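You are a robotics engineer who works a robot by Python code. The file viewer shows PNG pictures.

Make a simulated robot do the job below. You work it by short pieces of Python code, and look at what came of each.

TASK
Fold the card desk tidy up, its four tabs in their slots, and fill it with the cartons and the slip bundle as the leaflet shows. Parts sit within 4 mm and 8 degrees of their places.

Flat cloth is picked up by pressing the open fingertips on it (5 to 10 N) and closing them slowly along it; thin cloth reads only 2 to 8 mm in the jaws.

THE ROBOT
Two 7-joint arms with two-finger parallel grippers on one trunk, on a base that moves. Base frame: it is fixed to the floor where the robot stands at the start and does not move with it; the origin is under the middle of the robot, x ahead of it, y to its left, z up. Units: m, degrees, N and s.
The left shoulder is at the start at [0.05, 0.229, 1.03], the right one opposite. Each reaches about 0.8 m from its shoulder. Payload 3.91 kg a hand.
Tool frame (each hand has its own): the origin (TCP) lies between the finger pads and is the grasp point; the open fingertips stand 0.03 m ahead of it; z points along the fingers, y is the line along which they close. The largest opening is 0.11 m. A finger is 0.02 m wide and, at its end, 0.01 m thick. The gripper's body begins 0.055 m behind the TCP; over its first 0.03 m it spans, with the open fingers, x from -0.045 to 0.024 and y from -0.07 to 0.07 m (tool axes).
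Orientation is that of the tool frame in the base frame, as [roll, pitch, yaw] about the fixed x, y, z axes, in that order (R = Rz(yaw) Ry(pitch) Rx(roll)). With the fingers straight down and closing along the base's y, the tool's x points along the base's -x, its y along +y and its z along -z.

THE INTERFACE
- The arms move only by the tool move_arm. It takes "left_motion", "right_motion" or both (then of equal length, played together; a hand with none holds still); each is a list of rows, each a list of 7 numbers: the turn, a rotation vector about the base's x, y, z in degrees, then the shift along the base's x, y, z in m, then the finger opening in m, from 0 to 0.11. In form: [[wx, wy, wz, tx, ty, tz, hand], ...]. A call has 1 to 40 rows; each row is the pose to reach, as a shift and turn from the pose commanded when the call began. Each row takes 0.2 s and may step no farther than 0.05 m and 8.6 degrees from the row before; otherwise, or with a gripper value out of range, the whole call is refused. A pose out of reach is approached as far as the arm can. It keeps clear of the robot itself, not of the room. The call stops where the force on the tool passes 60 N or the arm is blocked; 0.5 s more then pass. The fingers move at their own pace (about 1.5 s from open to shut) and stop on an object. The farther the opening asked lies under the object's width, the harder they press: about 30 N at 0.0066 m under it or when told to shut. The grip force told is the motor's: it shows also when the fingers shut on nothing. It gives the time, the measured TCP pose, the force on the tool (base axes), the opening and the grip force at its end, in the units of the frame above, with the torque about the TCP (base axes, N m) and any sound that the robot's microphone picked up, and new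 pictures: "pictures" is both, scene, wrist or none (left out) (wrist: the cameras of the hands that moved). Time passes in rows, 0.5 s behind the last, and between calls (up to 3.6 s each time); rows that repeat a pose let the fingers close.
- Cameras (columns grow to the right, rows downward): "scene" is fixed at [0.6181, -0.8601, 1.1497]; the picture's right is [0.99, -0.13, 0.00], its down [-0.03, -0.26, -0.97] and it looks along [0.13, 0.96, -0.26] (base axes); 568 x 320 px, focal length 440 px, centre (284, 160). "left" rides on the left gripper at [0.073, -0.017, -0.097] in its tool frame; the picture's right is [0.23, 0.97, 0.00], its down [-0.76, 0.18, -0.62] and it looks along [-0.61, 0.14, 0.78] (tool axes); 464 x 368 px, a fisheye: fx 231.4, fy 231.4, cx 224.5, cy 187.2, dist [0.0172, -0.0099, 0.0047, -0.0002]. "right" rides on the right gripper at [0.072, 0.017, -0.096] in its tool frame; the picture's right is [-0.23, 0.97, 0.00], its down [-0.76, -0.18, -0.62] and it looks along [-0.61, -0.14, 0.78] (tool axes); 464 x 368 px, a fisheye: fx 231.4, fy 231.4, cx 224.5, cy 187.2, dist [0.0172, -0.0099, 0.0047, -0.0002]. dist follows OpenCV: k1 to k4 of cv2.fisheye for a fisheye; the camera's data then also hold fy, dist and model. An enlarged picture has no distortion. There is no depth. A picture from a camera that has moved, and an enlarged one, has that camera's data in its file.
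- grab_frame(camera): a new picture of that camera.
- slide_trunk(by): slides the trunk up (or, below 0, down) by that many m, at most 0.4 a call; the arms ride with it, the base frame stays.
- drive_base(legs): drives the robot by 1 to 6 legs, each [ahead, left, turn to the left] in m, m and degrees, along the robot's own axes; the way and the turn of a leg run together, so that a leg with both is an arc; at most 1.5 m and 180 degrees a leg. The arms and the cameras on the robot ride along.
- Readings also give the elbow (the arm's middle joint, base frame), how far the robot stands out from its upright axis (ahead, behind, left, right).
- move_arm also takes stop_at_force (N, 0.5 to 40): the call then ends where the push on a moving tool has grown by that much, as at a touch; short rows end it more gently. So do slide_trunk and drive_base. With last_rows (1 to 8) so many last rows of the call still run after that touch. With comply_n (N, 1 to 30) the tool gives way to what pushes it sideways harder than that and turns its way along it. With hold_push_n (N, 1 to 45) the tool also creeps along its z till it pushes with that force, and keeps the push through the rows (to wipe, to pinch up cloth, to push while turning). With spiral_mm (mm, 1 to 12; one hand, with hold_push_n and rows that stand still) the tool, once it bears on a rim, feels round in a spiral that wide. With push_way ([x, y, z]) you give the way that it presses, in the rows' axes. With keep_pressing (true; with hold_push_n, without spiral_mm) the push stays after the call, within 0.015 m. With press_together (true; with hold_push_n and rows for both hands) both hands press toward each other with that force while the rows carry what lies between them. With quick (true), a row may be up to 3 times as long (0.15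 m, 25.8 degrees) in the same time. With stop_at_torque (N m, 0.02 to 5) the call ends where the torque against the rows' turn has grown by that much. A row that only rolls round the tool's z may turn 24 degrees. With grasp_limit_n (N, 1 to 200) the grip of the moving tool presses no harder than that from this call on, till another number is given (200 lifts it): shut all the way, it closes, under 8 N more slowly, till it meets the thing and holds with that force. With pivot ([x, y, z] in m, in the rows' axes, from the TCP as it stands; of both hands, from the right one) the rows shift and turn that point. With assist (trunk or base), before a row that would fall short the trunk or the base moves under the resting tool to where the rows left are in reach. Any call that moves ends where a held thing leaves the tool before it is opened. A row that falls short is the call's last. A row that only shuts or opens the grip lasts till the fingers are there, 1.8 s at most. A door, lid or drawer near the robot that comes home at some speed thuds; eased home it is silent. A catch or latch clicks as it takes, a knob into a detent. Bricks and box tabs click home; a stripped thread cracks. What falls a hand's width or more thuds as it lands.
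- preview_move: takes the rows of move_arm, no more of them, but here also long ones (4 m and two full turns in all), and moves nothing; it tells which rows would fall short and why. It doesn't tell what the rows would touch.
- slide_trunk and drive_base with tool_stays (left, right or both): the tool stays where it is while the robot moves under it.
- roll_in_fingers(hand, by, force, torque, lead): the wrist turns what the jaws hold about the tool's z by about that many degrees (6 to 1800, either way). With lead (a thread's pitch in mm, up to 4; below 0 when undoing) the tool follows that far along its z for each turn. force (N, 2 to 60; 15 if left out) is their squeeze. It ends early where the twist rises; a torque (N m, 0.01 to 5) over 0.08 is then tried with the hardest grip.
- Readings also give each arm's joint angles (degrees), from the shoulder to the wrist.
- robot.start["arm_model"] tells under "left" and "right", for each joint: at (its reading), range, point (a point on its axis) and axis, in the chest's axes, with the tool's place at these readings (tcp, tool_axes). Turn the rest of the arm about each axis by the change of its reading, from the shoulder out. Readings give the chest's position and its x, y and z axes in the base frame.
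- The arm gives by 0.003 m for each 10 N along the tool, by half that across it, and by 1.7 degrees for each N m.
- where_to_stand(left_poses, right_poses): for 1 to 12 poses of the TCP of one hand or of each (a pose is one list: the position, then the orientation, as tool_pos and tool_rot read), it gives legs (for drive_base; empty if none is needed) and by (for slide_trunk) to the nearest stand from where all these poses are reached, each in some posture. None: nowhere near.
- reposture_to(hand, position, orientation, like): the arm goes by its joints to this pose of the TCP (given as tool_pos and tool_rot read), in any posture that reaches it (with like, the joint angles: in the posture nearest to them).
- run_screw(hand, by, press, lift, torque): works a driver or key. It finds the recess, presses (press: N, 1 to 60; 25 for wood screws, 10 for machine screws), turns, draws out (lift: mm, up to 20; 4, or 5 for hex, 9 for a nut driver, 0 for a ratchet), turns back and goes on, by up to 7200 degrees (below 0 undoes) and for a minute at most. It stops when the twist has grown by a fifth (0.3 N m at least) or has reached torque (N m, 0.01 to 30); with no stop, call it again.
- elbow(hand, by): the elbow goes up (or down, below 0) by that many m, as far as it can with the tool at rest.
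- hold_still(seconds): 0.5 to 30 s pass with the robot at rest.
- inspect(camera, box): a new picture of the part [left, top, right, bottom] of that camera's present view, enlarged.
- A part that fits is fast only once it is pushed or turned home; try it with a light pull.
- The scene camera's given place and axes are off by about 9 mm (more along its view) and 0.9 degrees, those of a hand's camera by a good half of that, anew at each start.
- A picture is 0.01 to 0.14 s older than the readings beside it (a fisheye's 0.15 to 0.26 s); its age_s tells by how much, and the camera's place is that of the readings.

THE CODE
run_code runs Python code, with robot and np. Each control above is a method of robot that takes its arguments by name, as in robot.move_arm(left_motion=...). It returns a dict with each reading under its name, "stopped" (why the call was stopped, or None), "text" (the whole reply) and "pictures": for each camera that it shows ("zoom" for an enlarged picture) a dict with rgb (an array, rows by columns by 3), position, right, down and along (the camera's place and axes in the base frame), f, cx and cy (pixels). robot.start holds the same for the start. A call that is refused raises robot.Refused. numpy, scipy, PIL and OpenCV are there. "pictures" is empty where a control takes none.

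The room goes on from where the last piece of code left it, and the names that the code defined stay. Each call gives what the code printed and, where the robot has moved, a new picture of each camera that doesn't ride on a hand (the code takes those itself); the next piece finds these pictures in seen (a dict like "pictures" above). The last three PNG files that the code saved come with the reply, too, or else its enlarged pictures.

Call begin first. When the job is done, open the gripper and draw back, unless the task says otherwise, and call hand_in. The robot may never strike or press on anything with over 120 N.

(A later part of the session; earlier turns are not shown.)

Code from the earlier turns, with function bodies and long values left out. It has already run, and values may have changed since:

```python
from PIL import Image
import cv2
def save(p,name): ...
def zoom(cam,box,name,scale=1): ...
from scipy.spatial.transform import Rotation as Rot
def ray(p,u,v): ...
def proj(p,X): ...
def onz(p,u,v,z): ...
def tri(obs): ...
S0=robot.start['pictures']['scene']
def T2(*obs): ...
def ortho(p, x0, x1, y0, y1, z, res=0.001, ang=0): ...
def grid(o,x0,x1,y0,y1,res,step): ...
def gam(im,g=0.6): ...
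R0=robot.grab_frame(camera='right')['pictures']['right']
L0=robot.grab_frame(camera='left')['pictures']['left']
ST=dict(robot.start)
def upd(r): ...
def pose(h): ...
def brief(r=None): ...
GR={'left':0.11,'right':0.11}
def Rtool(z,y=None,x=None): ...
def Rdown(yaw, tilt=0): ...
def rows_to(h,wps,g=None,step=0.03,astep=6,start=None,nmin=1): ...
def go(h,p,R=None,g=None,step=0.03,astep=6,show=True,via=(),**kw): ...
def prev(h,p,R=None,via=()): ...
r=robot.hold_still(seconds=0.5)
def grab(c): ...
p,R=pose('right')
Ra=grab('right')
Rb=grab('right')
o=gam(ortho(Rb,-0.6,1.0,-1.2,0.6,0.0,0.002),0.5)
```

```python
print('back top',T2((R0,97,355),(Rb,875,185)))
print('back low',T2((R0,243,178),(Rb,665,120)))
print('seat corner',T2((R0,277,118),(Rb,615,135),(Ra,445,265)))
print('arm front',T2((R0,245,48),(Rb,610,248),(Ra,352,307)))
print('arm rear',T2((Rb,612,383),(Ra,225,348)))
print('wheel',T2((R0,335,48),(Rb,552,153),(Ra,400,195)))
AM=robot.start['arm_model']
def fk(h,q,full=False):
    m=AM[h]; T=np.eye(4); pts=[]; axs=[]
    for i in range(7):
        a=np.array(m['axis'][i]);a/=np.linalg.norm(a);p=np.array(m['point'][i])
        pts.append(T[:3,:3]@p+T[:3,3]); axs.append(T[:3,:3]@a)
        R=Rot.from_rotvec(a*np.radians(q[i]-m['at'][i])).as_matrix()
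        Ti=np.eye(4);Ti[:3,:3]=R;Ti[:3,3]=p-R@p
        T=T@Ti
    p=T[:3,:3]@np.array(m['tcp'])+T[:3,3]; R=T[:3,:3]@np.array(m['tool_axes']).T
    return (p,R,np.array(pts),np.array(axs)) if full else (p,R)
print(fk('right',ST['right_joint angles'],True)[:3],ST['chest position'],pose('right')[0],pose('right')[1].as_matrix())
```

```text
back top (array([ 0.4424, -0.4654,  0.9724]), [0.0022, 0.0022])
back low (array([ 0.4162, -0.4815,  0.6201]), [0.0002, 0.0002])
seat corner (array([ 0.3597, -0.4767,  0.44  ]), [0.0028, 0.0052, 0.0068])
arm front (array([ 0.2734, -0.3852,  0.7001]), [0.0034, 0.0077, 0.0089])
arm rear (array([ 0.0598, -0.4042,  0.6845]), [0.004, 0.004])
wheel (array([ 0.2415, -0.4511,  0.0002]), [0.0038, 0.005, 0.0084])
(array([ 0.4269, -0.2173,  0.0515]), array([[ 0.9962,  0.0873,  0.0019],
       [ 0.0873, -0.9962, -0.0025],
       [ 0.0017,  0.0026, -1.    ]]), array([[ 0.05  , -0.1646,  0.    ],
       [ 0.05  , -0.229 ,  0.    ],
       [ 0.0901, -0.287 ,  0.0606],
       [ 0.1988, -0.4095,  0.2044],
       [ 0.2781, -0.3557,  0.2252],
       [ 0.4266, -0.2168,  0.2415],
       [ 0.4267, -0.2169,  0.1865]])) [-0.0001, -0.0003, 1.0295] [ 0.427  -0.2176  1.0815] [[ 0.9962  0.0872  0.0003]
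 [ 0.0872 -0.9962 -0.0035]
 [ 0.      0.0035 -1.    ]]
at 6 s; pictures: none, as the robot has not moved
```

```python
p,R=pose('right')
go('right',[0.42,-0.2,1.06],Rdown(-80),astep=8,show=False)
go('right',[0.42,-0.18,1.04],Rdown(20),astep=8)
r=upd(robot.drive_base(legs=[[0.14,0,0]])); print(r['text'])
```

```text
t 11.8 stopped None
  left [0.4724 0.0912 1.038 ] [-180.    -0.1 -180. ] F [ 0.4  0.1 -0.6] M [-0.02  0.    0.01] w 0.1101 g 0.1 
     q [ 102.1   21.9  -70.2   82.2  -81.2  115.3 -115.7] elb [0.3381 0.3266 1.0959]
  right [ 0.4194 -0.1806  1.0405] [-179.8    0.1 -160.2] F [ 0.6  0.  -0.1] M [0. 0. 0.] w 0.11 g 0.0 
     q [ 122.1   42.1  -94.8   99.9  -63.6  102.4 -140.2] elb [ 0.2583 -0.4208  1.1562]
   ["right joints allow a turn about the tool's z of: [330.0, -30.0]"]
time: 13.3
left_tool_pos: [0.6118, 0.0926, 1.0373]
left_tool_rot: [-180.0, -0.1, -180.0]
left_ft_force: [0.4, -0.6, -0.7]
left_moment: [0.0, 0.02, -0.02]
left_gripper_width: 0.1101
left_grasp_force: 0.1
left_joint angles: [102.1, 21.8, -70.2, 82.2, -81.2, 115.3, -115.7]
left_elbow: [0.4779, 0.3269, 1.0943]
right_tool_pos: [0.5606, -0.18, 1.0394]
right_tool_rot: [-179.6, 0.0, -160.5]
right_ft_force: [0.1, 0.6, -0.5]
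right_moment: [0.0, 0.03, -0.02]
right_gripper_width: 0.11
right_grasp_force: 0.1
right_joint angles: [122.1, 42.2, -94.8, 100.0, -63.7, 102.4, -140.0]
right_elbow: [0.3987, -0.4194, 1.1555]
trunk travel left (down, up): [-0.249, 0.254]
robot x, y, heading: [0.14, 0.0042, 0.3]
stands out: [0.517, 0.295, 0.397, 0.486]
chest position: [0.14, 0.0003, 1.0279]
chest axes: [[1.0, 0.0, -0.0004], [0.0, 1.0, 0.0], [0.0004, 0.0, 1.0]]
at 13 s; pictures: scene
```

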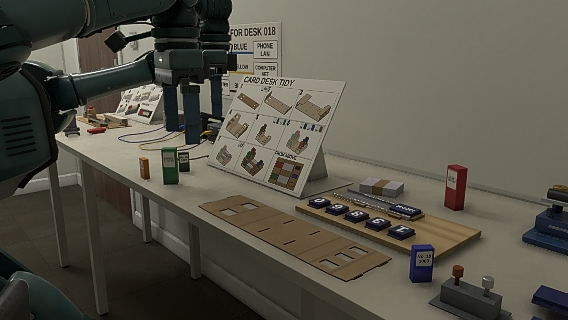

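```python
p=zoom('scene',[90,0,270,150],'a.png',2)
p=zoom('scene',[150,70,240,150],'b.png',2)
print(p['rgb'].shape)
```

```text
(320, 568, 3)
at 13 s; pictures: a.png, b.png
```

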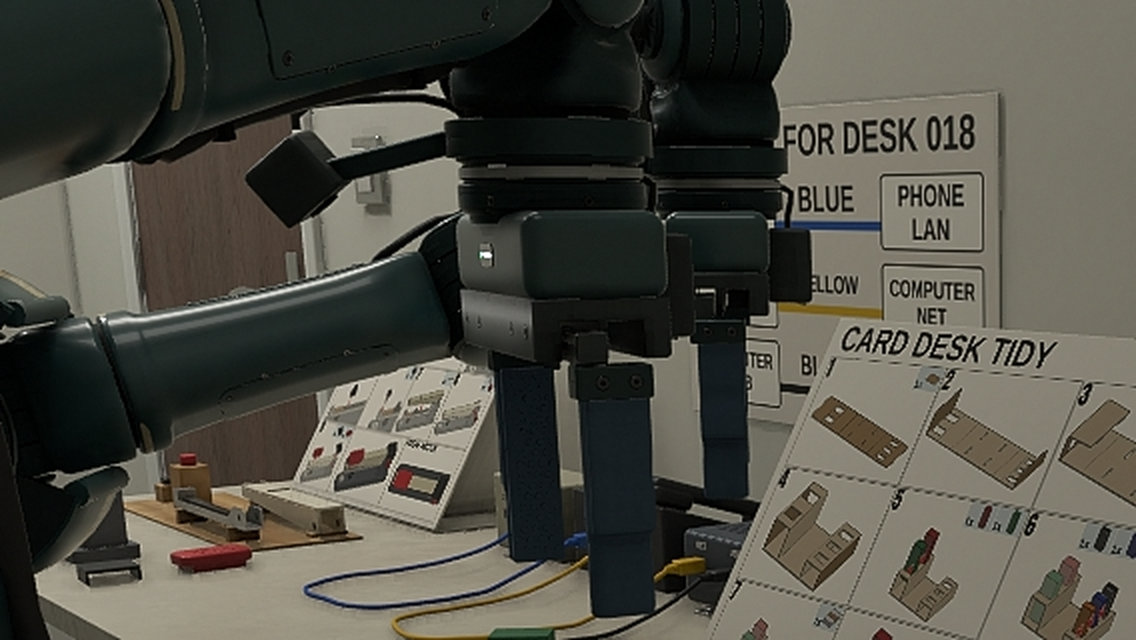

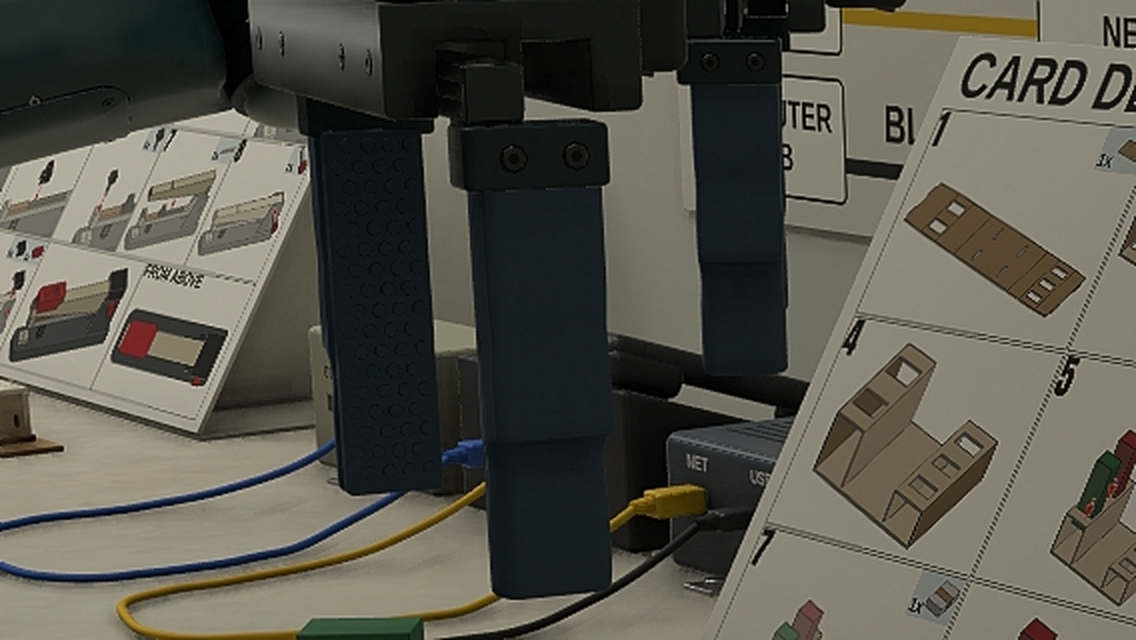

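```python
bl=onz(S0,207,164,0.785); br=onz(S0,299,198,0.785); print(bl,br,np.linalg.norm(bl-br))
e=(bl-br)/np.linalg.norm(bl-br); print(np.degrees(np.arctan2(e[1],e[0])))
def onplane(p,u,v,P0,nrm):
    o,d=ray(p,u,v); return o+d*((P0-o)@nrm)/(d@nrm)
tl=onplane(S0,245,77,bl,e); tr=onplane(S0,346,81,br,e); print(tl,tr)
for pp,RR in [([0.5,0.25,1.1],Rdown(10,30)),([0.42,0.3,1.1],Rdown(0,40))]:
    print(prev('left',pp,RR))
for pp,RR in [([0.55,0.0,1.05],Rdown(40,35)),([0.5,0.05,1.1],Rdown(30,40))]:
    print(prev('right',pp,RR))
```

```text
[0.5537 0.4636 0.785 ] [0.7848 0.1261 0.785 ] 0.4090594593761386
124.40051180663247
[0.6803 0.5503 1.0412] [0.9155 0.2156 1.0546]
every row is in reach
every row is in reach
every row is in reach
every row is in reach
at 13 s; pictures: scene
```

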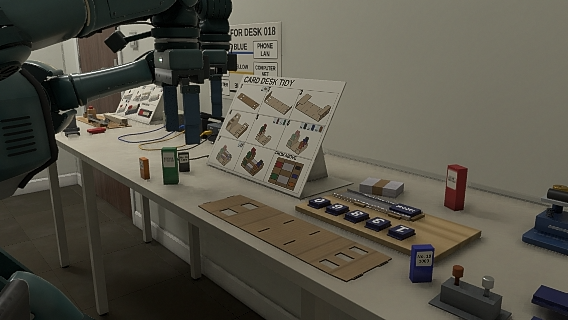

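```python
LC=(bl+br+tl+tr)/4
Ln=np.cross(br-bl,tl-bl); Ln/=np.linalg.norm(Ln); print(LC,Ln)
CAMT={'left':np.array([0.073,-0.017,-0.097]),'right':np.array([0.072,0.017,-0.096])}
def look(c,X,half=70,name=None,scale=2,full=None):
    f=full or grab(c); uv=proj(f,X)[0]; H,W=f['rgb'].shape[:2]
    hx,hy=(half,half) if np.isscalar(half) else half
    l=int(np.clip(uv[0]-hx,0,W-2*hx)); t=int(np.clip(uv[1]-hy,0,H-2*hy))
    p=robot.inspect(camera=c,box=[l,t,l+2*hx,t+2*hy])['pictures']['zoom']
    p['cam']=c
    if c!='scene': p['tool']=pose(c)
    if name:
        im=Image.fromarray(gam(p['rgb'],0.75)); im.resize((int(im.width*scale),int(im.height*scale)),Image.LANCZOS).save(name)
    return p
def aimpose(h,R,X,dist,off=0.0):
    # tool position so X lies 25 deg off the tool axis toward -x, at dist from the camera
    d=R.apply([-np.sin(np.radians(24)),off,np.cos(np.radians(24))]); d/=np.linalg.norm(d)
    return np.array(X)-d*dist-R.apply(CAMT[h])
def rollz(R,a): return R*Rot.from_euler('z',a,degrees=True)
cands=[(Rdown(34,25),0.33),(Rdown(0,25),0.33),(Rdown(-25,30),0.33),(Rdown(10,50),0.36),(Rdown(30,5),0.33),(rollz(Rdown(20,50),50),0.36),(rollz(Rdown(20,50),-50),0.36),(rollz(Rdown(20,55),100),0.36)]
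for R,d in cands:
    p=aimpose('left',R,LC,d); print(p,(p+R.apply([0,0,0.03])-LC)@Ln,prev('left',p,R))
```

```text
[0.7336 0.3389 0.9164] [-0.7078 -0.4847  0.5139]
[0.6064 0.2737 1.0759] 0.1787085336217283 every row is in reach
[0.5917 0.3559 1.0759] 0.1511859741304368 every row is in reach
[0.6001 0.4199 1.0629] 0.11060662001311168 left hand would fall short: row 8 (row 8: joint 7 at its end (1 is at the shoulder); short by 0.041 m and 5.0 degrees; another posture of the arm reaches the last pose; with assist the robot looks for a place from which the rows are in reach)
[0.5092 0.3166 1.0092] 0.18944216752281773 left hand would fall short: row 7 (row 7: joint 4 at its end (1 is at the shoulder); short by 0.017 m and 3.0 degrees; the last pose is in reach with the trunk moved by -0.05 m; with assist the robot looks for a place from which the rows are in reach)
[0.6568 0.3142 1.1148] 0.150625005243801 every row is in reach
[0.523  0.3338 1.0393] 0.18564757603364454 every row is in reach
[0.5458 0.2223 1.0194] 0.2133069244749748 every row is in reach
[0.5473 0.3449 1.0736] 0.18046844177268015 left hand would fall short: row 9, 10, 11, 12 (row 9: joint 7 at its end (1 is at the shoulder); short by 0.014 m and 5.0 degrees; another posture of the arm reaches the last pose; with assist the robot looks for a place from which the rows are in reach)
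at 13 s; pictures: scene
```

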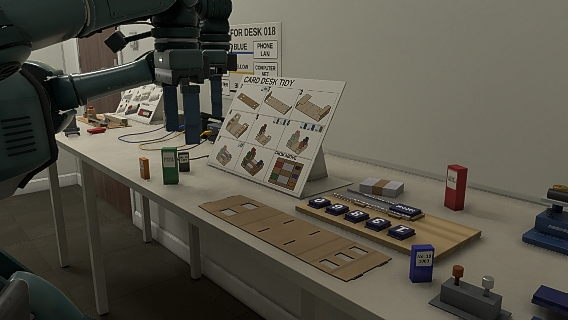

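```python
cands=[(Rdown(34,25),0.33),(Rdown(0,25),0.34),(Rdown(30,3),0.33),(Rdown(70,10),0.35),(rollz(Rdown(40,35),-60),0.33),(rollz(Rdown(20,45),-95),0.34),(rollz(Rdown(20,50),-50),0.34),(Rdown(25,50),0.32),(rollz(Rdown(20,50),40),0.34)]
VL=[]
for i,(R,d) in enumerate(cands):
    p=aimpose('left',R,LC,d); t=prev('left',p,R)
    print(i,p,round((p+R.apply([0,0,0.03])-LC)@Ln,3),t[:60])
    if 'every row' not in t: continue
    r=go('left',p,R,show=False); upd(robot.hold_still(seconds=0.6))
    VL.append(look('left',LC,(116,92)))
brief()
ims=[v['rgb'] for v in VL]
while len(ims)%3: ims.append(np.zeros_like(ims[0]))
Image.fromarray(np.vstack([np.hstack(ims[i:i+3]) for i in range(0,len(ims),3)])).save('a.png')
```

```text
0 [0.6064 0.2737 1.0759] 0.179 every row is in reach
1 [0.5841 0.3559 1.0824] 0.16 every row is in reach
2 [0.6629 0.3177 1.1174] 0.147 every row is in reach
3 [0.681  0.2442 1.1238] 0.171 every row is in reach
4 [0.6439 0.2056 1.0579] 0.173 every row is in reach
5 [0.6069 0.222  1.0595] 0.191 every row is in reach
6 [0.56   0.2341 1.0116] 0.194 every row is in reach
7 [0.5575 0.2756 0.9982] 0.168 every row is in reach
8 [0.5374 0.326  1.0238] 0.171 every row is in reach
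t 35.3 stopped None
  left [0.538  0.3258 1.0232] [142.6  36.  147.2] F [-0.4  0.  -0.4] M [-0.01  0.02 -0.02] w 0.1101 g 0.0 
     q [ 145.7   78.  -118.3  140.4 -112.1   89.  -142.1] elb [0.2466 0.529  1.0908]
  right [ 0.561  -0.1802  1.0396] [-179.6    0.  -160.5] F [ 0.6 -0.6 -0.3] M [ 0.04 -0.03  0.01] w 0.11 g 0.0 
     q [ 122.1   42.2  -94.8  100.   -63.7  102.4 -140. ] elb [ 0.3992 -0.4241  1.1586]
at 35 s; pictures: scene, a.png
```

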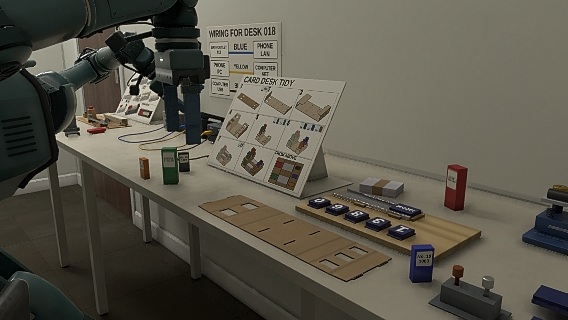

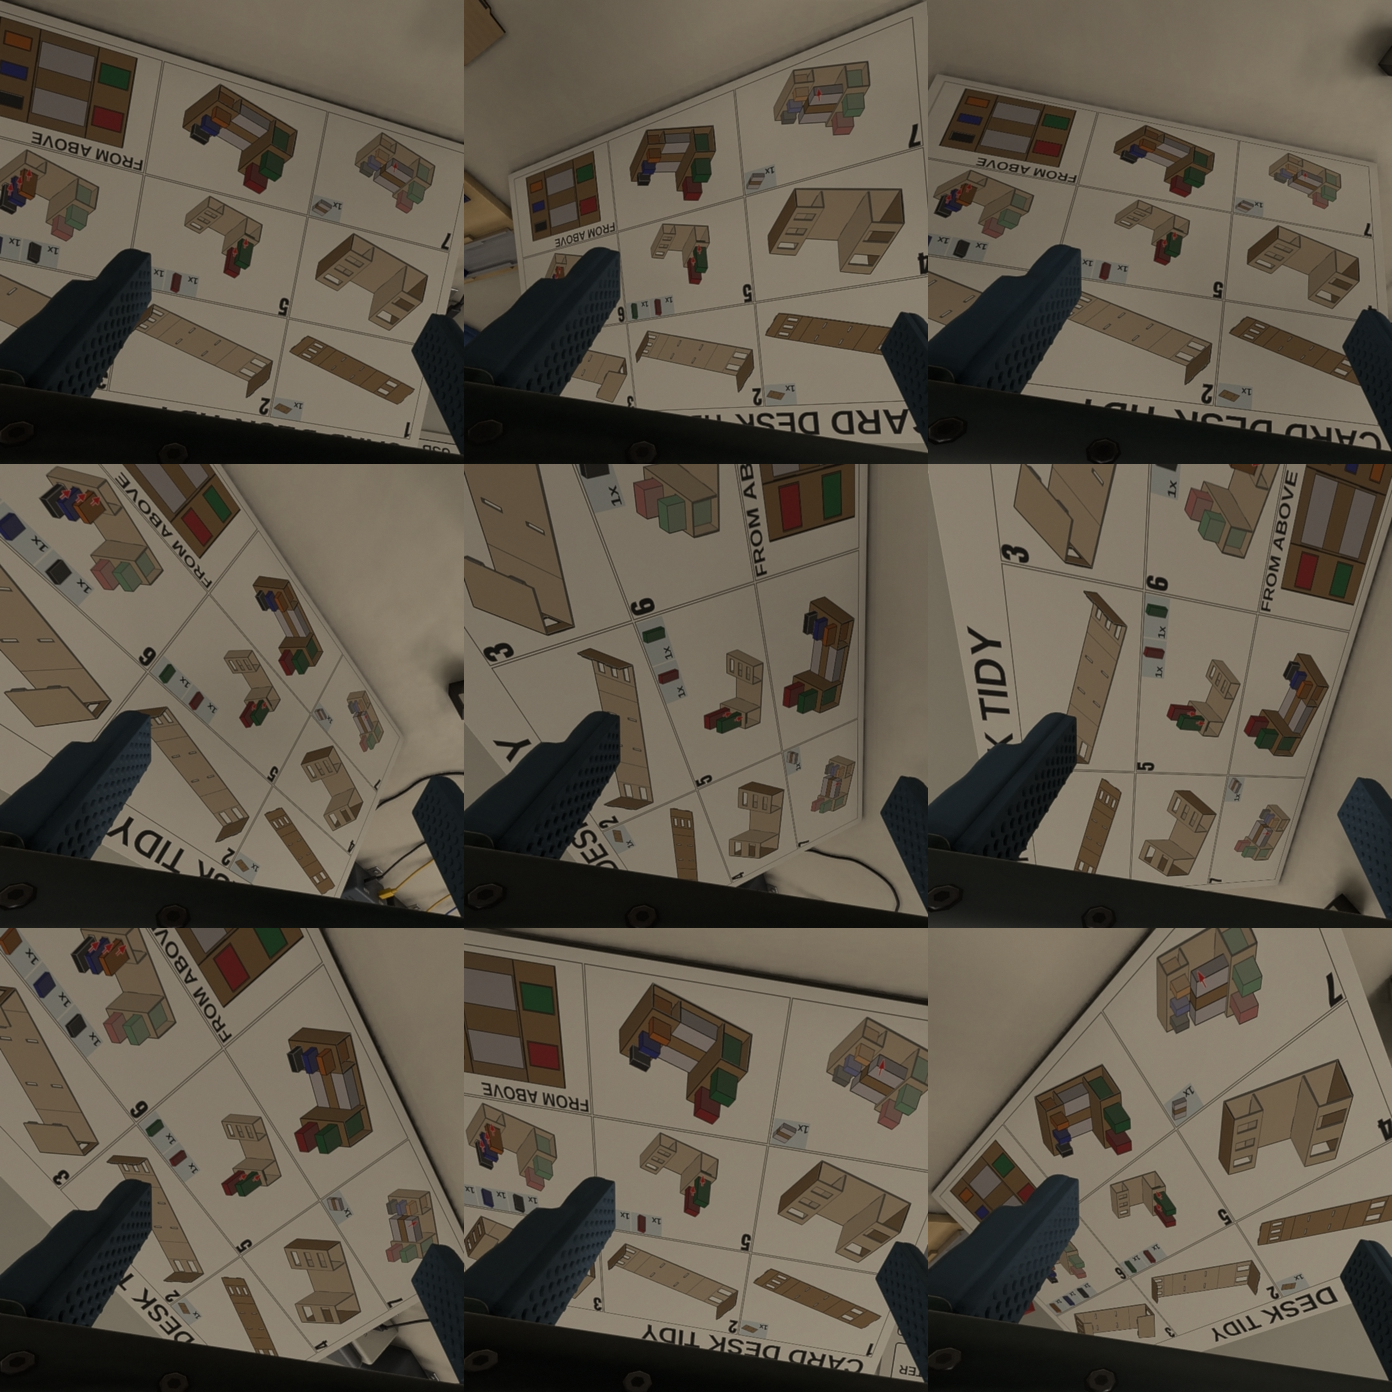

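```python
print(prev('left',[0.50,0.45,1.08],Rdown(34,20)))
go('left',[0.50,0.45,1.08],Rdown(34,20))
LC2=LC+(br-bl)*0.17
cands=[(Rdown(40,25),0.33),(Rdown(45,50),0.32),(rollz(Rdown(50,45),50),0.33),(rollz(Rdown(50,40),95),0.33),(rollz(Rdown(55,30),60),0.33),(Rdown(20,20),0.33),(Rdown(-15,20),0.34),(Rdown(40,5),0.33),(Rdown(60,35),0.34)]
for i,(R,d) in enumerate(cands):
    p=aimpose('right',R,LC2,d); t=prev('right',p,R)
    print(i,p,round((p+R.apply([0,0,0.03])-LC)@Ln,3),t[:150])
```

```text
every row is in reach
t 37.8 stopped None
  left [0.5002 0.4502 1.0798] [-180.    20.1 -145.8] F [ 0.2  0.7 -0.6] M [ 0.02 -0.01  0.02] w 0.1101 g 0.1 
     q [ 149.7   80.8 -109.6  108.3  -86.9  114.4 -122.9] elb [0.2323 0.5354 1.0848]
  right [ 0.561  -0.1801  1.0396] [-179.7    0.  -160.5] F [-0.2 -0.5 -0.6] M [ 0.    0.01 -0.03] w 0.11 g 0.1 
     q [ 122.1   42.2  -94.8  100.   -63.7  102.4 -140. ] elb [ 0.3992 -0.4241  1.1586]
   ["left joints allow a turn about the tool's z of: [50.0, -290.0]"]
0 [0.6741 0.1765 1.0764] 0.178 every row is in reach
1 [0.6521 0.1367 0.9981] 0.168 every row is in reach
2 [0.6272 0.1651 1.0242] 0.186 every row is in reach
3 [0.6337 0.2144 1.0664] 0.18 every row is in reach
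4 [0.654  0.1909 1.0715] 0.182 every row is in reach
5 [0.6577 0.2215 1.0882] 0.176 right hand would fall short: row 9, 10 (row 9: joint 2 at its end (1 is at the shoulder); short by 0.02 m and 1.0 degrees; no clear posture reaches th
6 [0.6374 0.3002 1.0954] 0.159 right hand would fall short: row 8, 9, 10, 11 (row 8: the arm can't take that pose from this posture; short by 0.023 m and 2.0 degrees; no clear postu
7 [0.7226 0.2172 1.1157] 0.152 right hand would fall short: row 7, 8, 9, 10 (row 7: joint 2, 7 at its end (1 is at the shoulder); short by 0.018 m and 1.0 degrees; no clear posture 
8 [0.6989 0.1194 1.0542] 0.176 right hand would fall short: row 8 (row 8: joint 7 at its end (1 is at the shoulder); short by 0.03 m and 5.0 degrees; another posture of the arm reac
at 38 s; pictures: scene
```

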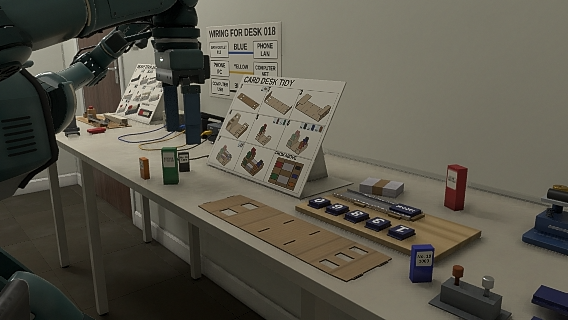

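```python
cands=[(Rdown(40,25),0.33),(Rdown(45,50),0.32),(rollz(Rdown(50,45),50),0.33),(rollz(Rdown(50,40),95),0.33),(rollz(Rdown(55,30),60),0.33),(rollz(Rdown(70,30),75),0.35),(Rdown(28,28),0.31),(rollz(Rdown(60,55),20),0.38),(rollz(Rdown(50,45),130),0.34)]
VR=[]
for i,(R,d) in enumerate(cands):
    p=aimpose('right',R,LC2,d); t=prev('right',p,R)
    print(i,p,round((p+R.apply([0,0,0.03])-LC)@Ln,3),t[:60])
    if 'every row' not in t: continue
    r=go('right',p,R,show=False); upd(robot.hold_still(seconds=0.6)); print('   elbow',ST['right_elbow'])
    VR.append(look('right',LC2,100))
brief()
ims=[v['rgb'] for v in VR]
while len(ims)%3: ims.append(np.zeros_like(ims[0]))
Image.fromarray(np.vstack([np.hstack(ims[i:i+3]) for i in range(0,len(ims),3)])).save('a.png')
```

```text
0 [0.6741 0.1765 1.0764] 0.178 every row is in reach
   elbow [0.4488, -0.1102, 1.1546]
1 [0.6521 0.1367 0.9981] 0.168 every row is in reach
   elbow [0.477, -0.2584, 1.1406]
2 [0.6272 0.1651 1.0242] 0.186 every row is in reach
   elbow [0.4791, -0.2306, 1.1398]
3 [0.6337 0.2144 1.0664] 0.18 every row is in reach
   elbow [0.466, -0.1601, 1.1556]
4 [0.654  0.1909 1.0715] 0.182 every row is in reach
   elbow [0.4661, -0.1454, 1.1507]
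5 [0.6646 0.17   1.0929] 0.198 every row is in reach
   elbow [0.4668, -0.1429, 1.1484]
6 [0.6611 0.2029 1.0563] 0.164 every row is in reach
   elbow [0.4443, -0.0968, 1.1498]
7 [0.6355 0.0681 0.9922] 0.212 every row is in reach
   elbow [0.4726, -0.3571, 1.0701]
8 [0.6415 0.221  1.0891] 0.183 every row is in reach
   elbow [0.4768, -0.1551, 1.1237]
t 62.2 stopped None
  left [0.4999 0.4491 1.0803] [-179.9   20.2 -146.1] F [-0.2 -1.1  0.4] M [-0.05 -0.03  0.03] w 0.1101 g 0.1 
     q [ 149.6   80.9 -109.6  108.5  -87.   114.3 -122.8] elb [0.2314 0.532  1.0838]
  right [0.6417 0.2202 1.0898] [142.4 -26.9 109.7] F [-0.4 -1.1 -0.1] M [ 0.   -0.03  0.01] w 0.11 g 0.0 
     q [ 107.   -10.5  -73.4   63.4 -101.    69.   -22.1] elb [ 0.4768 -0.1551  1.1237]
at 62 s; pictures: scene, a.png
```

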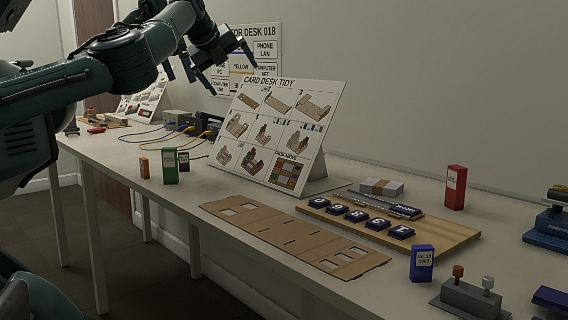

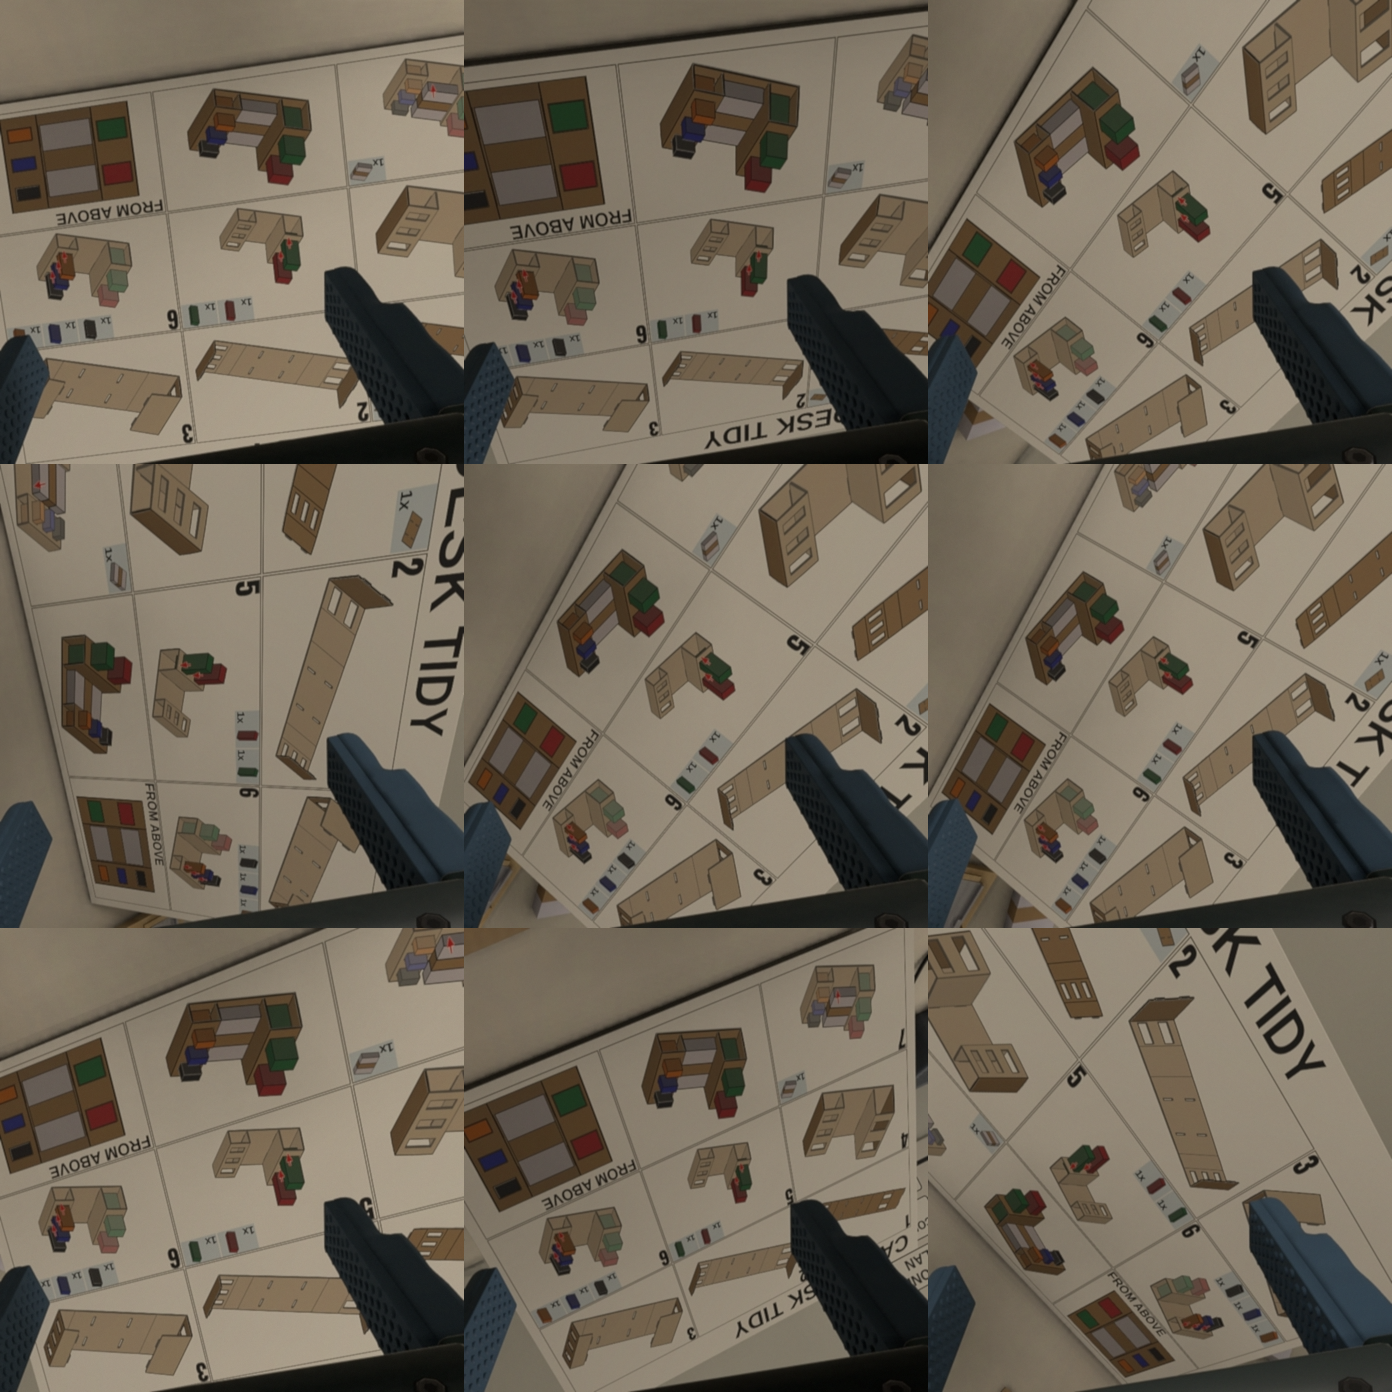

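```python
from scipy.optimize import least_squares
from scipy.sparse import lil_matrix
ex=(br-bl)/np.linalg.norm(br-bl); ey=np.cross(ex,Ln); ey/=np.linalg.norm(ey)
if ey[2]>0: ey=-ey
RES=0.0006; NX,NY=760,580
def rect(p,P0=LC,ex=ex,ey=ey,res=RES,nx=NX,ny=NY):
    a,b=np.meshgrid((np.arange(nx)-nx/2)*res,(np.arange(ny)-ny/2)*res)
    P=P0+a.ravel()[:,None]*ex+b.ravel()[:,None]*ey
    uv=proj(p,P).astype(np.float32)
    return cv2.remap(p['rgb'],uv[:,0].reshape(a.shape),uv[:,1].reshape(a.shape),cv2.INTER_CUBIC)
VS=[]
for box in ([205,115,335,190],):
    z=robot.inspect(camera='scene',box=box)['pictures']['zoom']; z['cam']='scene'; VS.append(z)
V=VL+VR+VS
G=[cv2.cvtColor(rect(v),cv2.COLOR_RGB2GRAY) for v in V]
ref=len(VL)+7
sift=cv2.SIFT_create(contrastThreshold=0.02); KD=[sift.detectAndCompute(cv2.normalize(g,None,0,255,cv2.NORM_MINMAX),None) for g in G]
bf=cv2.BFMatcher(); Hs=[]
for i in range(len(V)):
    m=bf.knnMatch(KD[ref][1],KD[i][1],k=2); m=[a for a,b in m if a.distance<0.8*b.distance]
    a=np.float32([KD[ref][0][x.queryIdx].pt for x in m]); b=np.float32([KD[i][0][x.trainIdx].pt for x in m])
    ok=np.linalg.norm(a-b,axis=1)<70
    H,inl=cv2.findHomography(a[ok],b[ok],cv2.RANSAC,2.0); Hs.append(H); print(i,inl.sum(),np.median((b-a)[ok],0))
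pts=cv2.goodFeaturesToTrack(G[ref],250,0.03,12).reshape(-1,2)
pts=pts[(np.abs(pts[:,0]-NX/2)<310)&(np.abs(pts[:,1]-NY/2)<230)]
OBS=[];W=12
for i in range(len(V)):
    g=cv2.warpPerspective(G[i],Hs[i],(NX,NY),flags=cv2.INTER_CUBIC|cv2.WARP_INVERSE_MAP)
    for j,(x,y) in enumerate(pts.astype(int)):
        T=G[ref][y-W:y+W+1,x-W:x+W+1]; S=g[y-W-4:y+W+5,x-W-4:x+W+5]
        if S.min()<8 or T.min()<8: continue
        c=cv2.matchTemplate(S,T,cv2.TM_CCOEFF_NORMED); k=np.unravel_index(c.argmax(),c.shape)
        if c.max()<0.88 or 0 in k or 8 in k: continue
        dy=0.5*(c[k[0]-1,k[1]]-c[k[0]+1,k[1]])/(c[k[0]-1,k[1]]-2*c[k]+c[k[0]+1,k[1]])
        dx=0.5*(c[k[0],k[1]-1]-c[k[0],k[1]+1])/(c[k[0],k[1]-1]-2*c[k]+c[k[0],k[1]+1])
        q=Hs[i]@np.array([x+k[1]-4+dx,y+k[0]-4+dy,1]);q=q[:2]/q[2]
        uv=proj(V[i],LC+(q[0]-NX/2)*RES*ex+(q[1]-NY/2)*RES*ey)[0]
        OBS.append((i,j,uv[0],uv[1]))
OBS=np.array(OBS); print(len(pts),len(OBS),np.bincount(OBS[:,0].astype(int)))
Image.fromarray(gam(rect(V[ref]))).resize((1520,1160),Image.LANCZOS).save('a.png')
```

```text
0 387 [ 9.8172 35.2556]
1 419 [23.3543 33.0013]
2 407 [10.356  54.9847]
3 427 [ 2.3515 49.8894]
4 362 [ 3.3401 33.6412]
5 450 [14.1227 28.2185]
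6 423 [13.7537 20.0769]
7 344 [19.4951 16.2417]
8 385 [23.0077 13.8782]
9 547 [10.8958 18.8001]
10 565 [7.2741 1.6796]
11 501 [16.3542 10.4298]
12 442 [19.8203 25.6833]
13 482 [17.3863 24.6499]
14 523 [11.9142 26.9616]
15 506 [16.5322 17.5267]
16 1920 [0. 0.]
17 381 [18.3397 37.8958]
18 177 [-50.2658  25.5472]
176 2473 [145 135 137 148 114 136 140 141 124 141 131 125 131 127 135 125 175 125  38]
at 62 s; pictures: a.png
```

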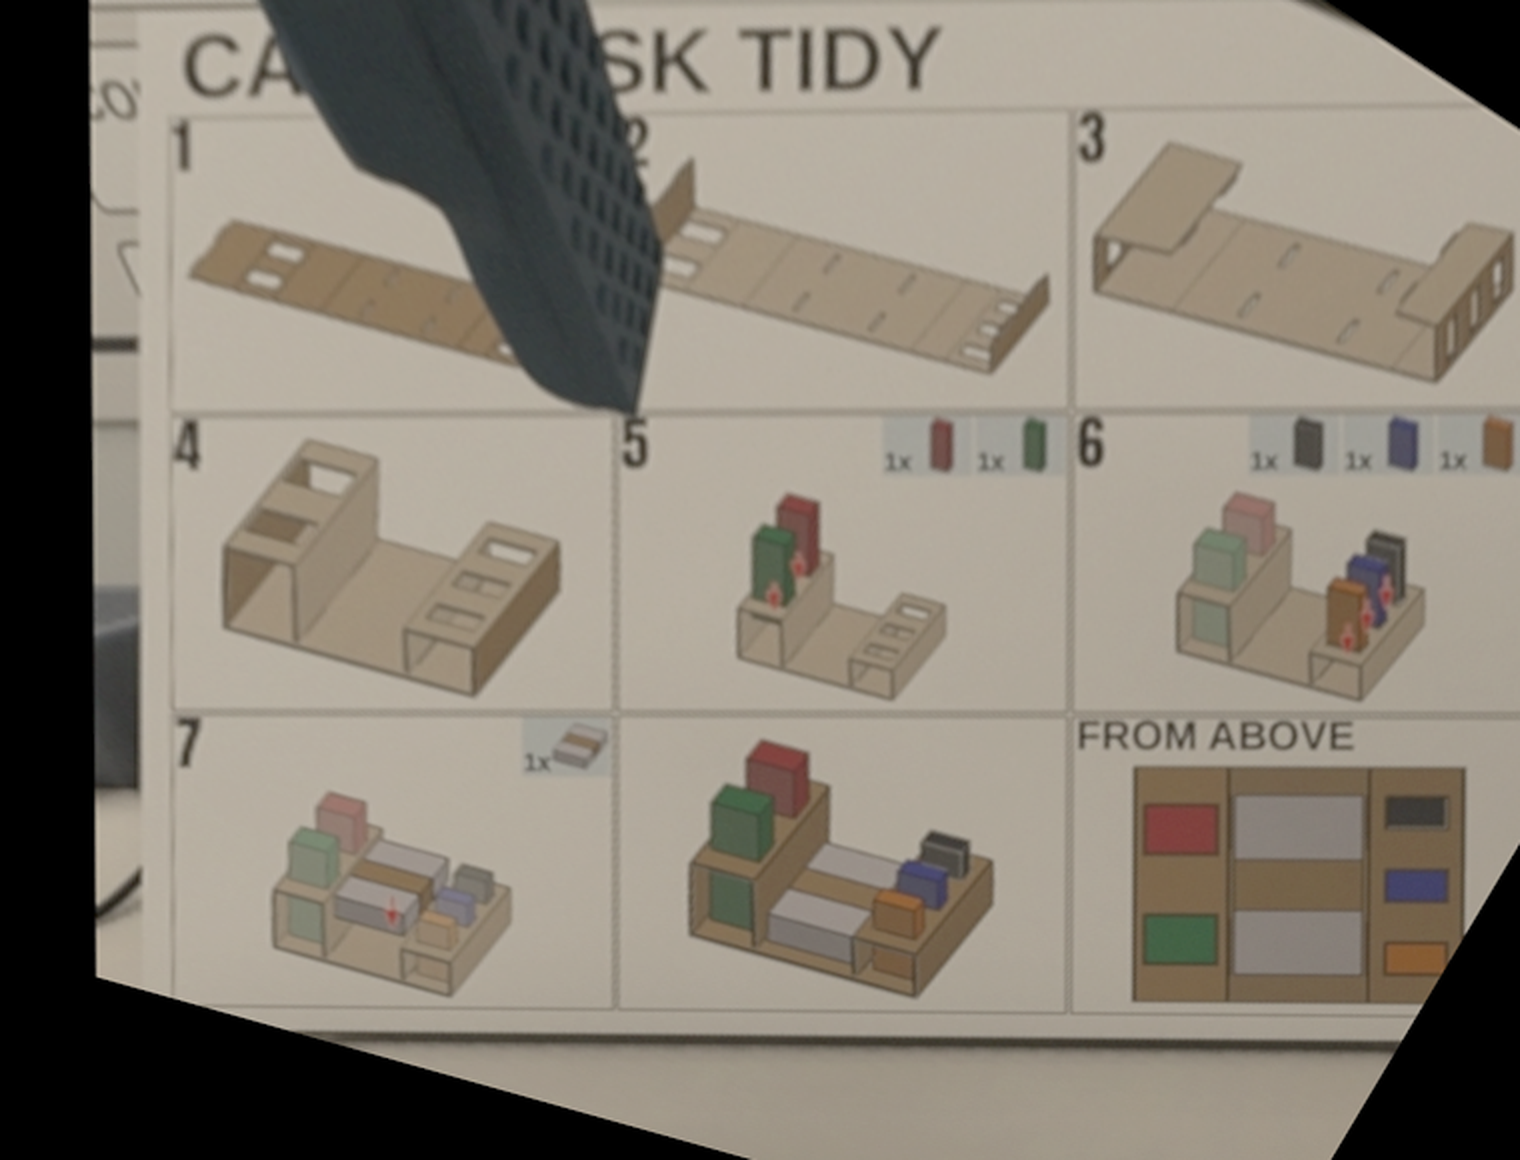

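```python
CAL={'left':np.zeros(6),'right':np.zeros(6),'scene':np.zeros(6)}
def corr(p,c=None):
    c=CAL[p['cam']] if c is None else c
    M=np.c_[p['right'],p['down'],p['along']]
    U,_,Vt=np.linalg.svd(M); M=U@Vt
    M2=M@Rot.from_rotvec(c[:3]).as_matrix()
    q=dict(p); q['position']=np.array(p['position'])+M@c[3:6]; q['right'],q['down'],q['along']=M2.T
    return q
ci={'left':0,'right':1,'scene':2}
vi=OBS[:,0].astype(int); pj=OBS[:,1].astype(int)
ab0=(pts.astype(int)-[NX/2,NY/2])*RES
def P3(x):
    ab=x[21:].reshape(-1,2); h=x[18]+x[19]*ab[:,0]+x[20]*ab[:,1]
    return LC+ab[:,:1]*ex+ab[:,1:]*ey+h[:,None]*Ln
def res(x):
    P=P3(x); out=np.zeros((len(OBS),2))
    for i,v in enumerate(V):
        k=ci[v['cam']]; m=vi==i
        out[m]=proj(corr(v,x[6*k:6*k+6]),P[pj[m]])-OBS[m,2:]
        if k==2: out[m]*=0.3
    return np.r_[out.ravel(),x[12:15]/0.016*0.3,x[15:18]/0.009*0.3,(x[21:]-ab0.ravel())*0.1]
x0=np.r_[np.zeros(21),ab0.ravel()]
sol=least_squares(res,x0,loss='soft_l1',f_scale=0.7,x_scale=0.005,max_nfev=40)
x=sol.x; rr=res(x)[:2*len(OBS)].reshape(-1,2)
for k,c in enumerate(ci): print(c,np.degrees(x[6*k:6*k+3]),x[6*k+3:6*k+6]*1000)
print('plane',x[18:21])
for i in range(len(V)): print(i,rr[vi==i].mean(0),rr[vi==i].std(0))
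```

```text
left [-0.0502 -0.3166  0.2548] [-1.9252  5.0369  2.9524]
right [-0.513  -0.1881  0.2634] [  1.1854   0.2011 -15.9492]
scene [0.9037 0.1845 0.2091] [ 8.5224  8.8354 -9.3201]
plane [ 0.021   0.0236 -0.0156]
0 [-0.0873 -0.0005] [0.138  0.2481]
1 [-1.1036 -1.0604] [0.1109 0.2956]
2 [-0.3363  0.142 ] [0.1211 0.1502]
3 [1.4343 0.3251] [0.3249 0.2045]
4 [-1.0103  0.3175] [0.3028 0.1664]
5 [ 0.2697 -0.6397] [0.1479 0.1079]
6 [-0.0124  0.1422] [0.1055 0.247 ]
7 [0.6438 0.2598] [0.165  0.1335]
8 [0.0194 0.0334] [0.2749 0.2466]
9 [0.539  0.0341] [0.2733 0.228 ]
10 [ 0.9255 -0.2185] [0.5343 0.3539]
11 [-1.1117 -1.1935] [0.1769 0.2793]
12 [-1.0464  0.5833] [0.1249 0.1879]
13 [0.4823 0.452 ] [0.251 0.386]
14 [0.4077 0.5368] [0.1011 0.1316]
15 [-0.5401  0.17  ] [0.196  0.1932]
16 [-0.4957 -0.021 ] [0.21   0.1656]
17 [ 0.5466 -1.9986] [0.0993 0.4181]
18 [ 0.0001 -0.0002] [0.0305 0.0374]
at 62 s; pictures: none, as the robot has not moved
```

```python
def toolpt(h,v):
    p,R=pose(h); return p+R.apply(v)
FT={}
def grip(h,g,n=1,**kw):
    GR[h]=g
    return upd(robot.move_arm(**{h+'_motion':[[0,0,0,0,0,0,g]]*n},**kw))
go('right',[0.62,0.0,1.02],Rdown(34,10),show=False)
tiles=[]
for g in (0.11,0.02):
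    for h in('left','right'):
        grip(h,g)
    upd(robot.hold_still(seconds=0.5))
    for h in('left','right'):
        w=ST[h+'_gripper_width']
        for s in(-1,1):
            p=look(h,toolpt(h,[0,s*w/2,0.02]),32); p['w']=w; FT[h,g,s]=p
            im=gam(p['rgb'],0.5).copy()
            for sx in(-1,1):
                uv=proj(corr(p,x[6*ci[h]:6*ci[h]+6]),toolpt(h,[sx*0.01,s*w/2,0.03]))[0]
                cv2.circle(im,tuple(int(round(a)) for a in uv),3,(255,0,0),1)
                uv=proj(p,toolpt(h,[sx*0.01,s*w/2,0.03]))[0]
                cv2.circle(im,tuple(int(round(a)) for a in uv),3,(0,255,0),1)
            tiles.append(im)
Image.fromarray(np.vstack([np.hstack(tiles[:2]),np.hstack(tiles[4:6])])).save('a.png')
Image.fromarray(np.vstack([np.hstack(tiles[2:4]),np.hstack(tiles[6:8])])).save('b.png')
brief()
```

```text
t 71.0 stopped None
  left [0.4999 0.4491 1.0803] [-179.9   20.2 -146.1] F [-0.1  0.5  0.1] M [ 0.01 -0.04 -0.02] w 0.0204 g 0.1 
     q [ 149.6   80.9 -109.6  108.5  -87.   114.3 -122.8] elb [0.2314 0.532  1.0838]
  right [0.6208 0.0021 1.0191] [-179.8    9.8 -146.4] F [0.3 0.4 0. ] M [-0.03  0.    0.  ] w 0.0197 g 0.1 
     q [ 103.6   12.7  -75.5   81.2  -85.3  101.3 -143.1] elb [ 0.4878 -0.2752  1.1066]
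at 71 s; pictures: scene, a.png, b.png
```

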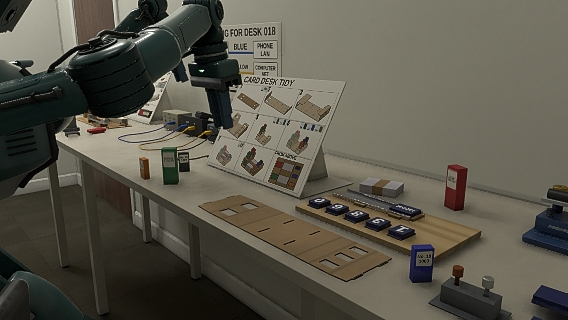

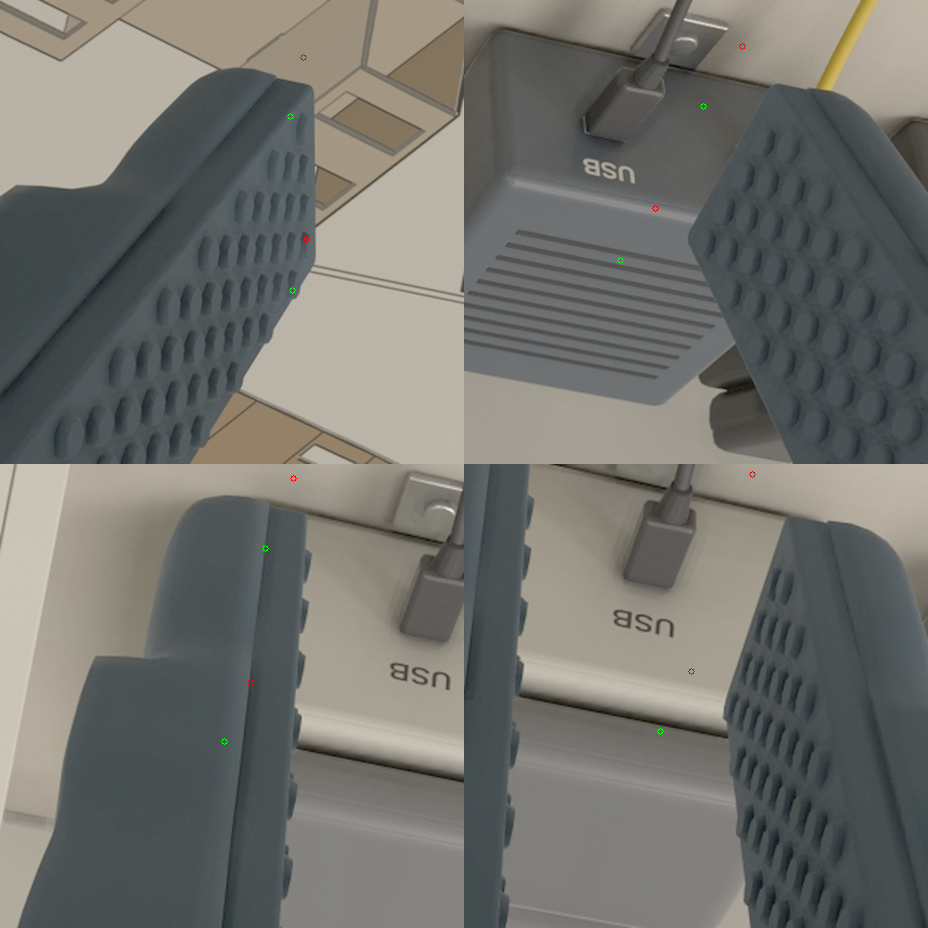

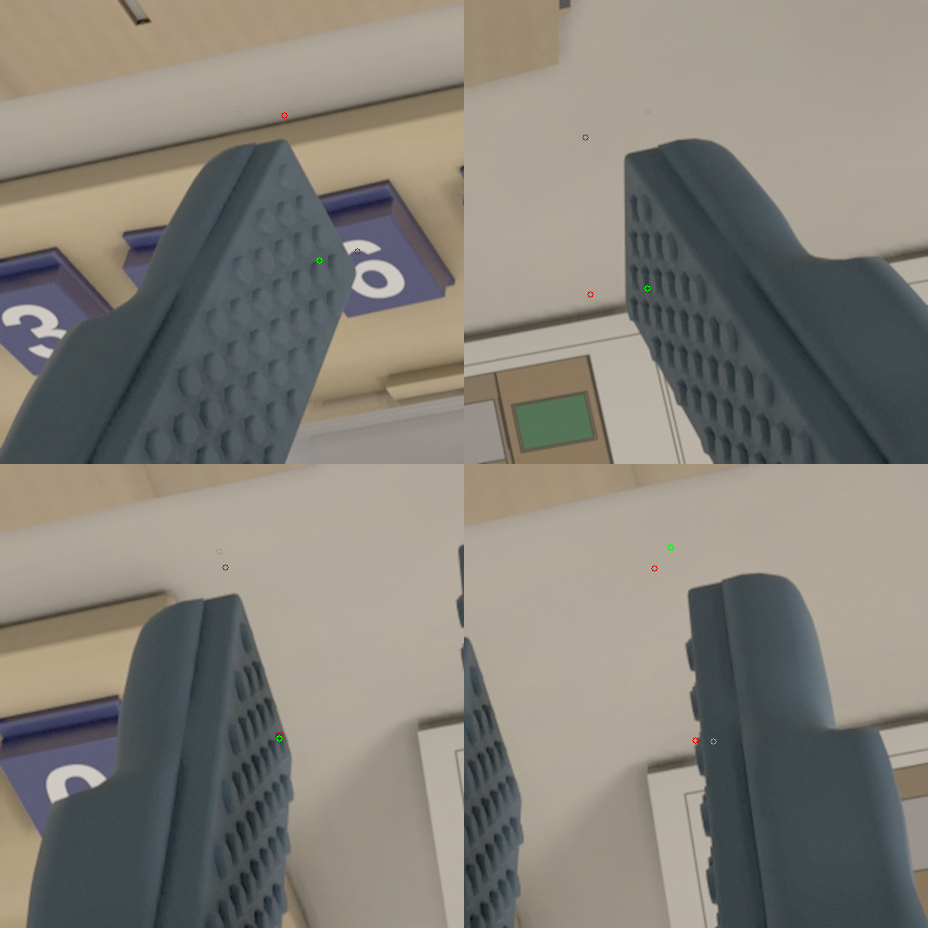

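```python
FO=[('left',0.11,-1,1,315,87),('left',0.11,-1,-1,316,260),('left',0.11,1,1,308,83),('left',0.11,1,-1,224,238),('left',0.02,-1,1,308,49),('left',0.02,1,1,324,51),('left',0.02,1,-1,261,241),
('right',0.11,-1,1,286,138),('right',0.11,-1,-1,357,268),('right',0.11,1,1,161,156),('right',0.11,1,-1,162,312),('right',0.02,-1,1,239,129),('right',0.02,-1,-1,290,291),('right',0.02,1,1,224,126)]
nV=len(V); nP=len(pts)
def res2(y,parts=False,fixf=True):
    x=y[:21+2*nP]; nz=y[21+2*nP:21+2*nP+6*nV].reshape(-1,6); fg=y[-6:]
    P=P3(x); out=np.zeros((len(OBS),2)); fs={'left':fg[3],'right':fg[4],'scene':0}
    for i,v in enumerate(V):
        k=ci[v['cam']]; m=vi==i
        q=corr(v,x[6*k:6*k+6]+nz[i]); q['f']=v['f']*(1+fs[v['cam']])
        out[m]=(proj(q,P[pj[m]])-OBS[m,2:])/0.5
    fo=[]
    for h,g,s,sx,u,v in FO:
        p=FT[h,g,s]; k=ci[h]; q=corr(p,x[6*k:6*k+6]); q['f']=p['f']*(1+fs[h])
        X=p['tool'][0]+p['tool'][1].apply([sx*(0.01+fg[0]),s*(p['w']/2+fg[1]),0.03+fg[2]])
        fo.append((proj(q,X)[0]-[u,v])/2.5)
    pri=np.r_[x[12:15]/0.016,x[15:18]/0.009,(nz[:,:3]/np.radians(0.08)).ravel(),(nz[:,3:]/0.0004).ravel(),fg[:3]/[0.001,0.001,0.003],fg[3:]/FS,(x[21:]-ab0.ravel())*0.1]
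    if parts: return out*0.5,np.array(fo)*2.5,nz
    return np.r_[out.ravel(),np.ravel(fo),pri]
for FS in (0.02,1e-5):
    y0=np.r_[x,np.zeros(6*nV+6)]
    s2=least_squares(res2,y0,loss='soft_l1',f_scale=2,x_scale=0.002,max_nfev=25); y=s2.x
    o,fo,nz=res2(y,True)
    print('FS',FS,'cost',s2.cost)
    for k,c in enumerate(ci): print(c,np.degrees(y[6*k:6*k+3]),y[6*k+3:6*k+6]*1000)
    print('plane',y[18:21],'fing',y[-6:],'rms',o.std(0),'fo',fo.std(0),'noise deg',np.degrees(nz[:,:3]).std(0),'mm',nz[:,3:].std(0)*1000)
```

```text
FS 0.02 cost 123.35881715002917
left [-0.1481 -0.2165  0.1737] [-3.9992  4.3806  1.3029]
right [-0.3027  0.0187  0.2513] [ -1.3743   1.3861 -15.9583]
scene [0.8545 0.0947 0.1299] [ 11.0346   8.3383 -12.6431]
plane [ 0.0212  0.0222 -0.0159] fing [-0.0004  0.0006 -0.005   0.002  -0.0001  0.    ] rms [0.0704 0.0609] fo [2.9321 2.162 ] noise deg [0.0402 0.0359 0.0402] mm [0.7019 0.4975 0.4605]
FS 1e-05 cost 125.53241755664902
left [-0.1391 -0.218   0.1762] [-3.982   4.4535  1.6696]
right [-0.2986  0.0155  0.2502] [ -1.3654   1.4715 -16.1115]
scene [0.8423 0.0987 0.1374] [ 10.9886   8.1681 -13.2767]
plane [ 0.0212  0.0224 -0.0157] fing [-0.0005  0.0006 -0.0051  0.     -0.      0.    ] rms [0.0698 0.0608] fo [3.2781 2.1049] noise deg [0.0401 0.0374 0.0412] mm [0.7287 0.4902 0.4556]
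at 71 s; pictures: none, as the robot has not moved
```

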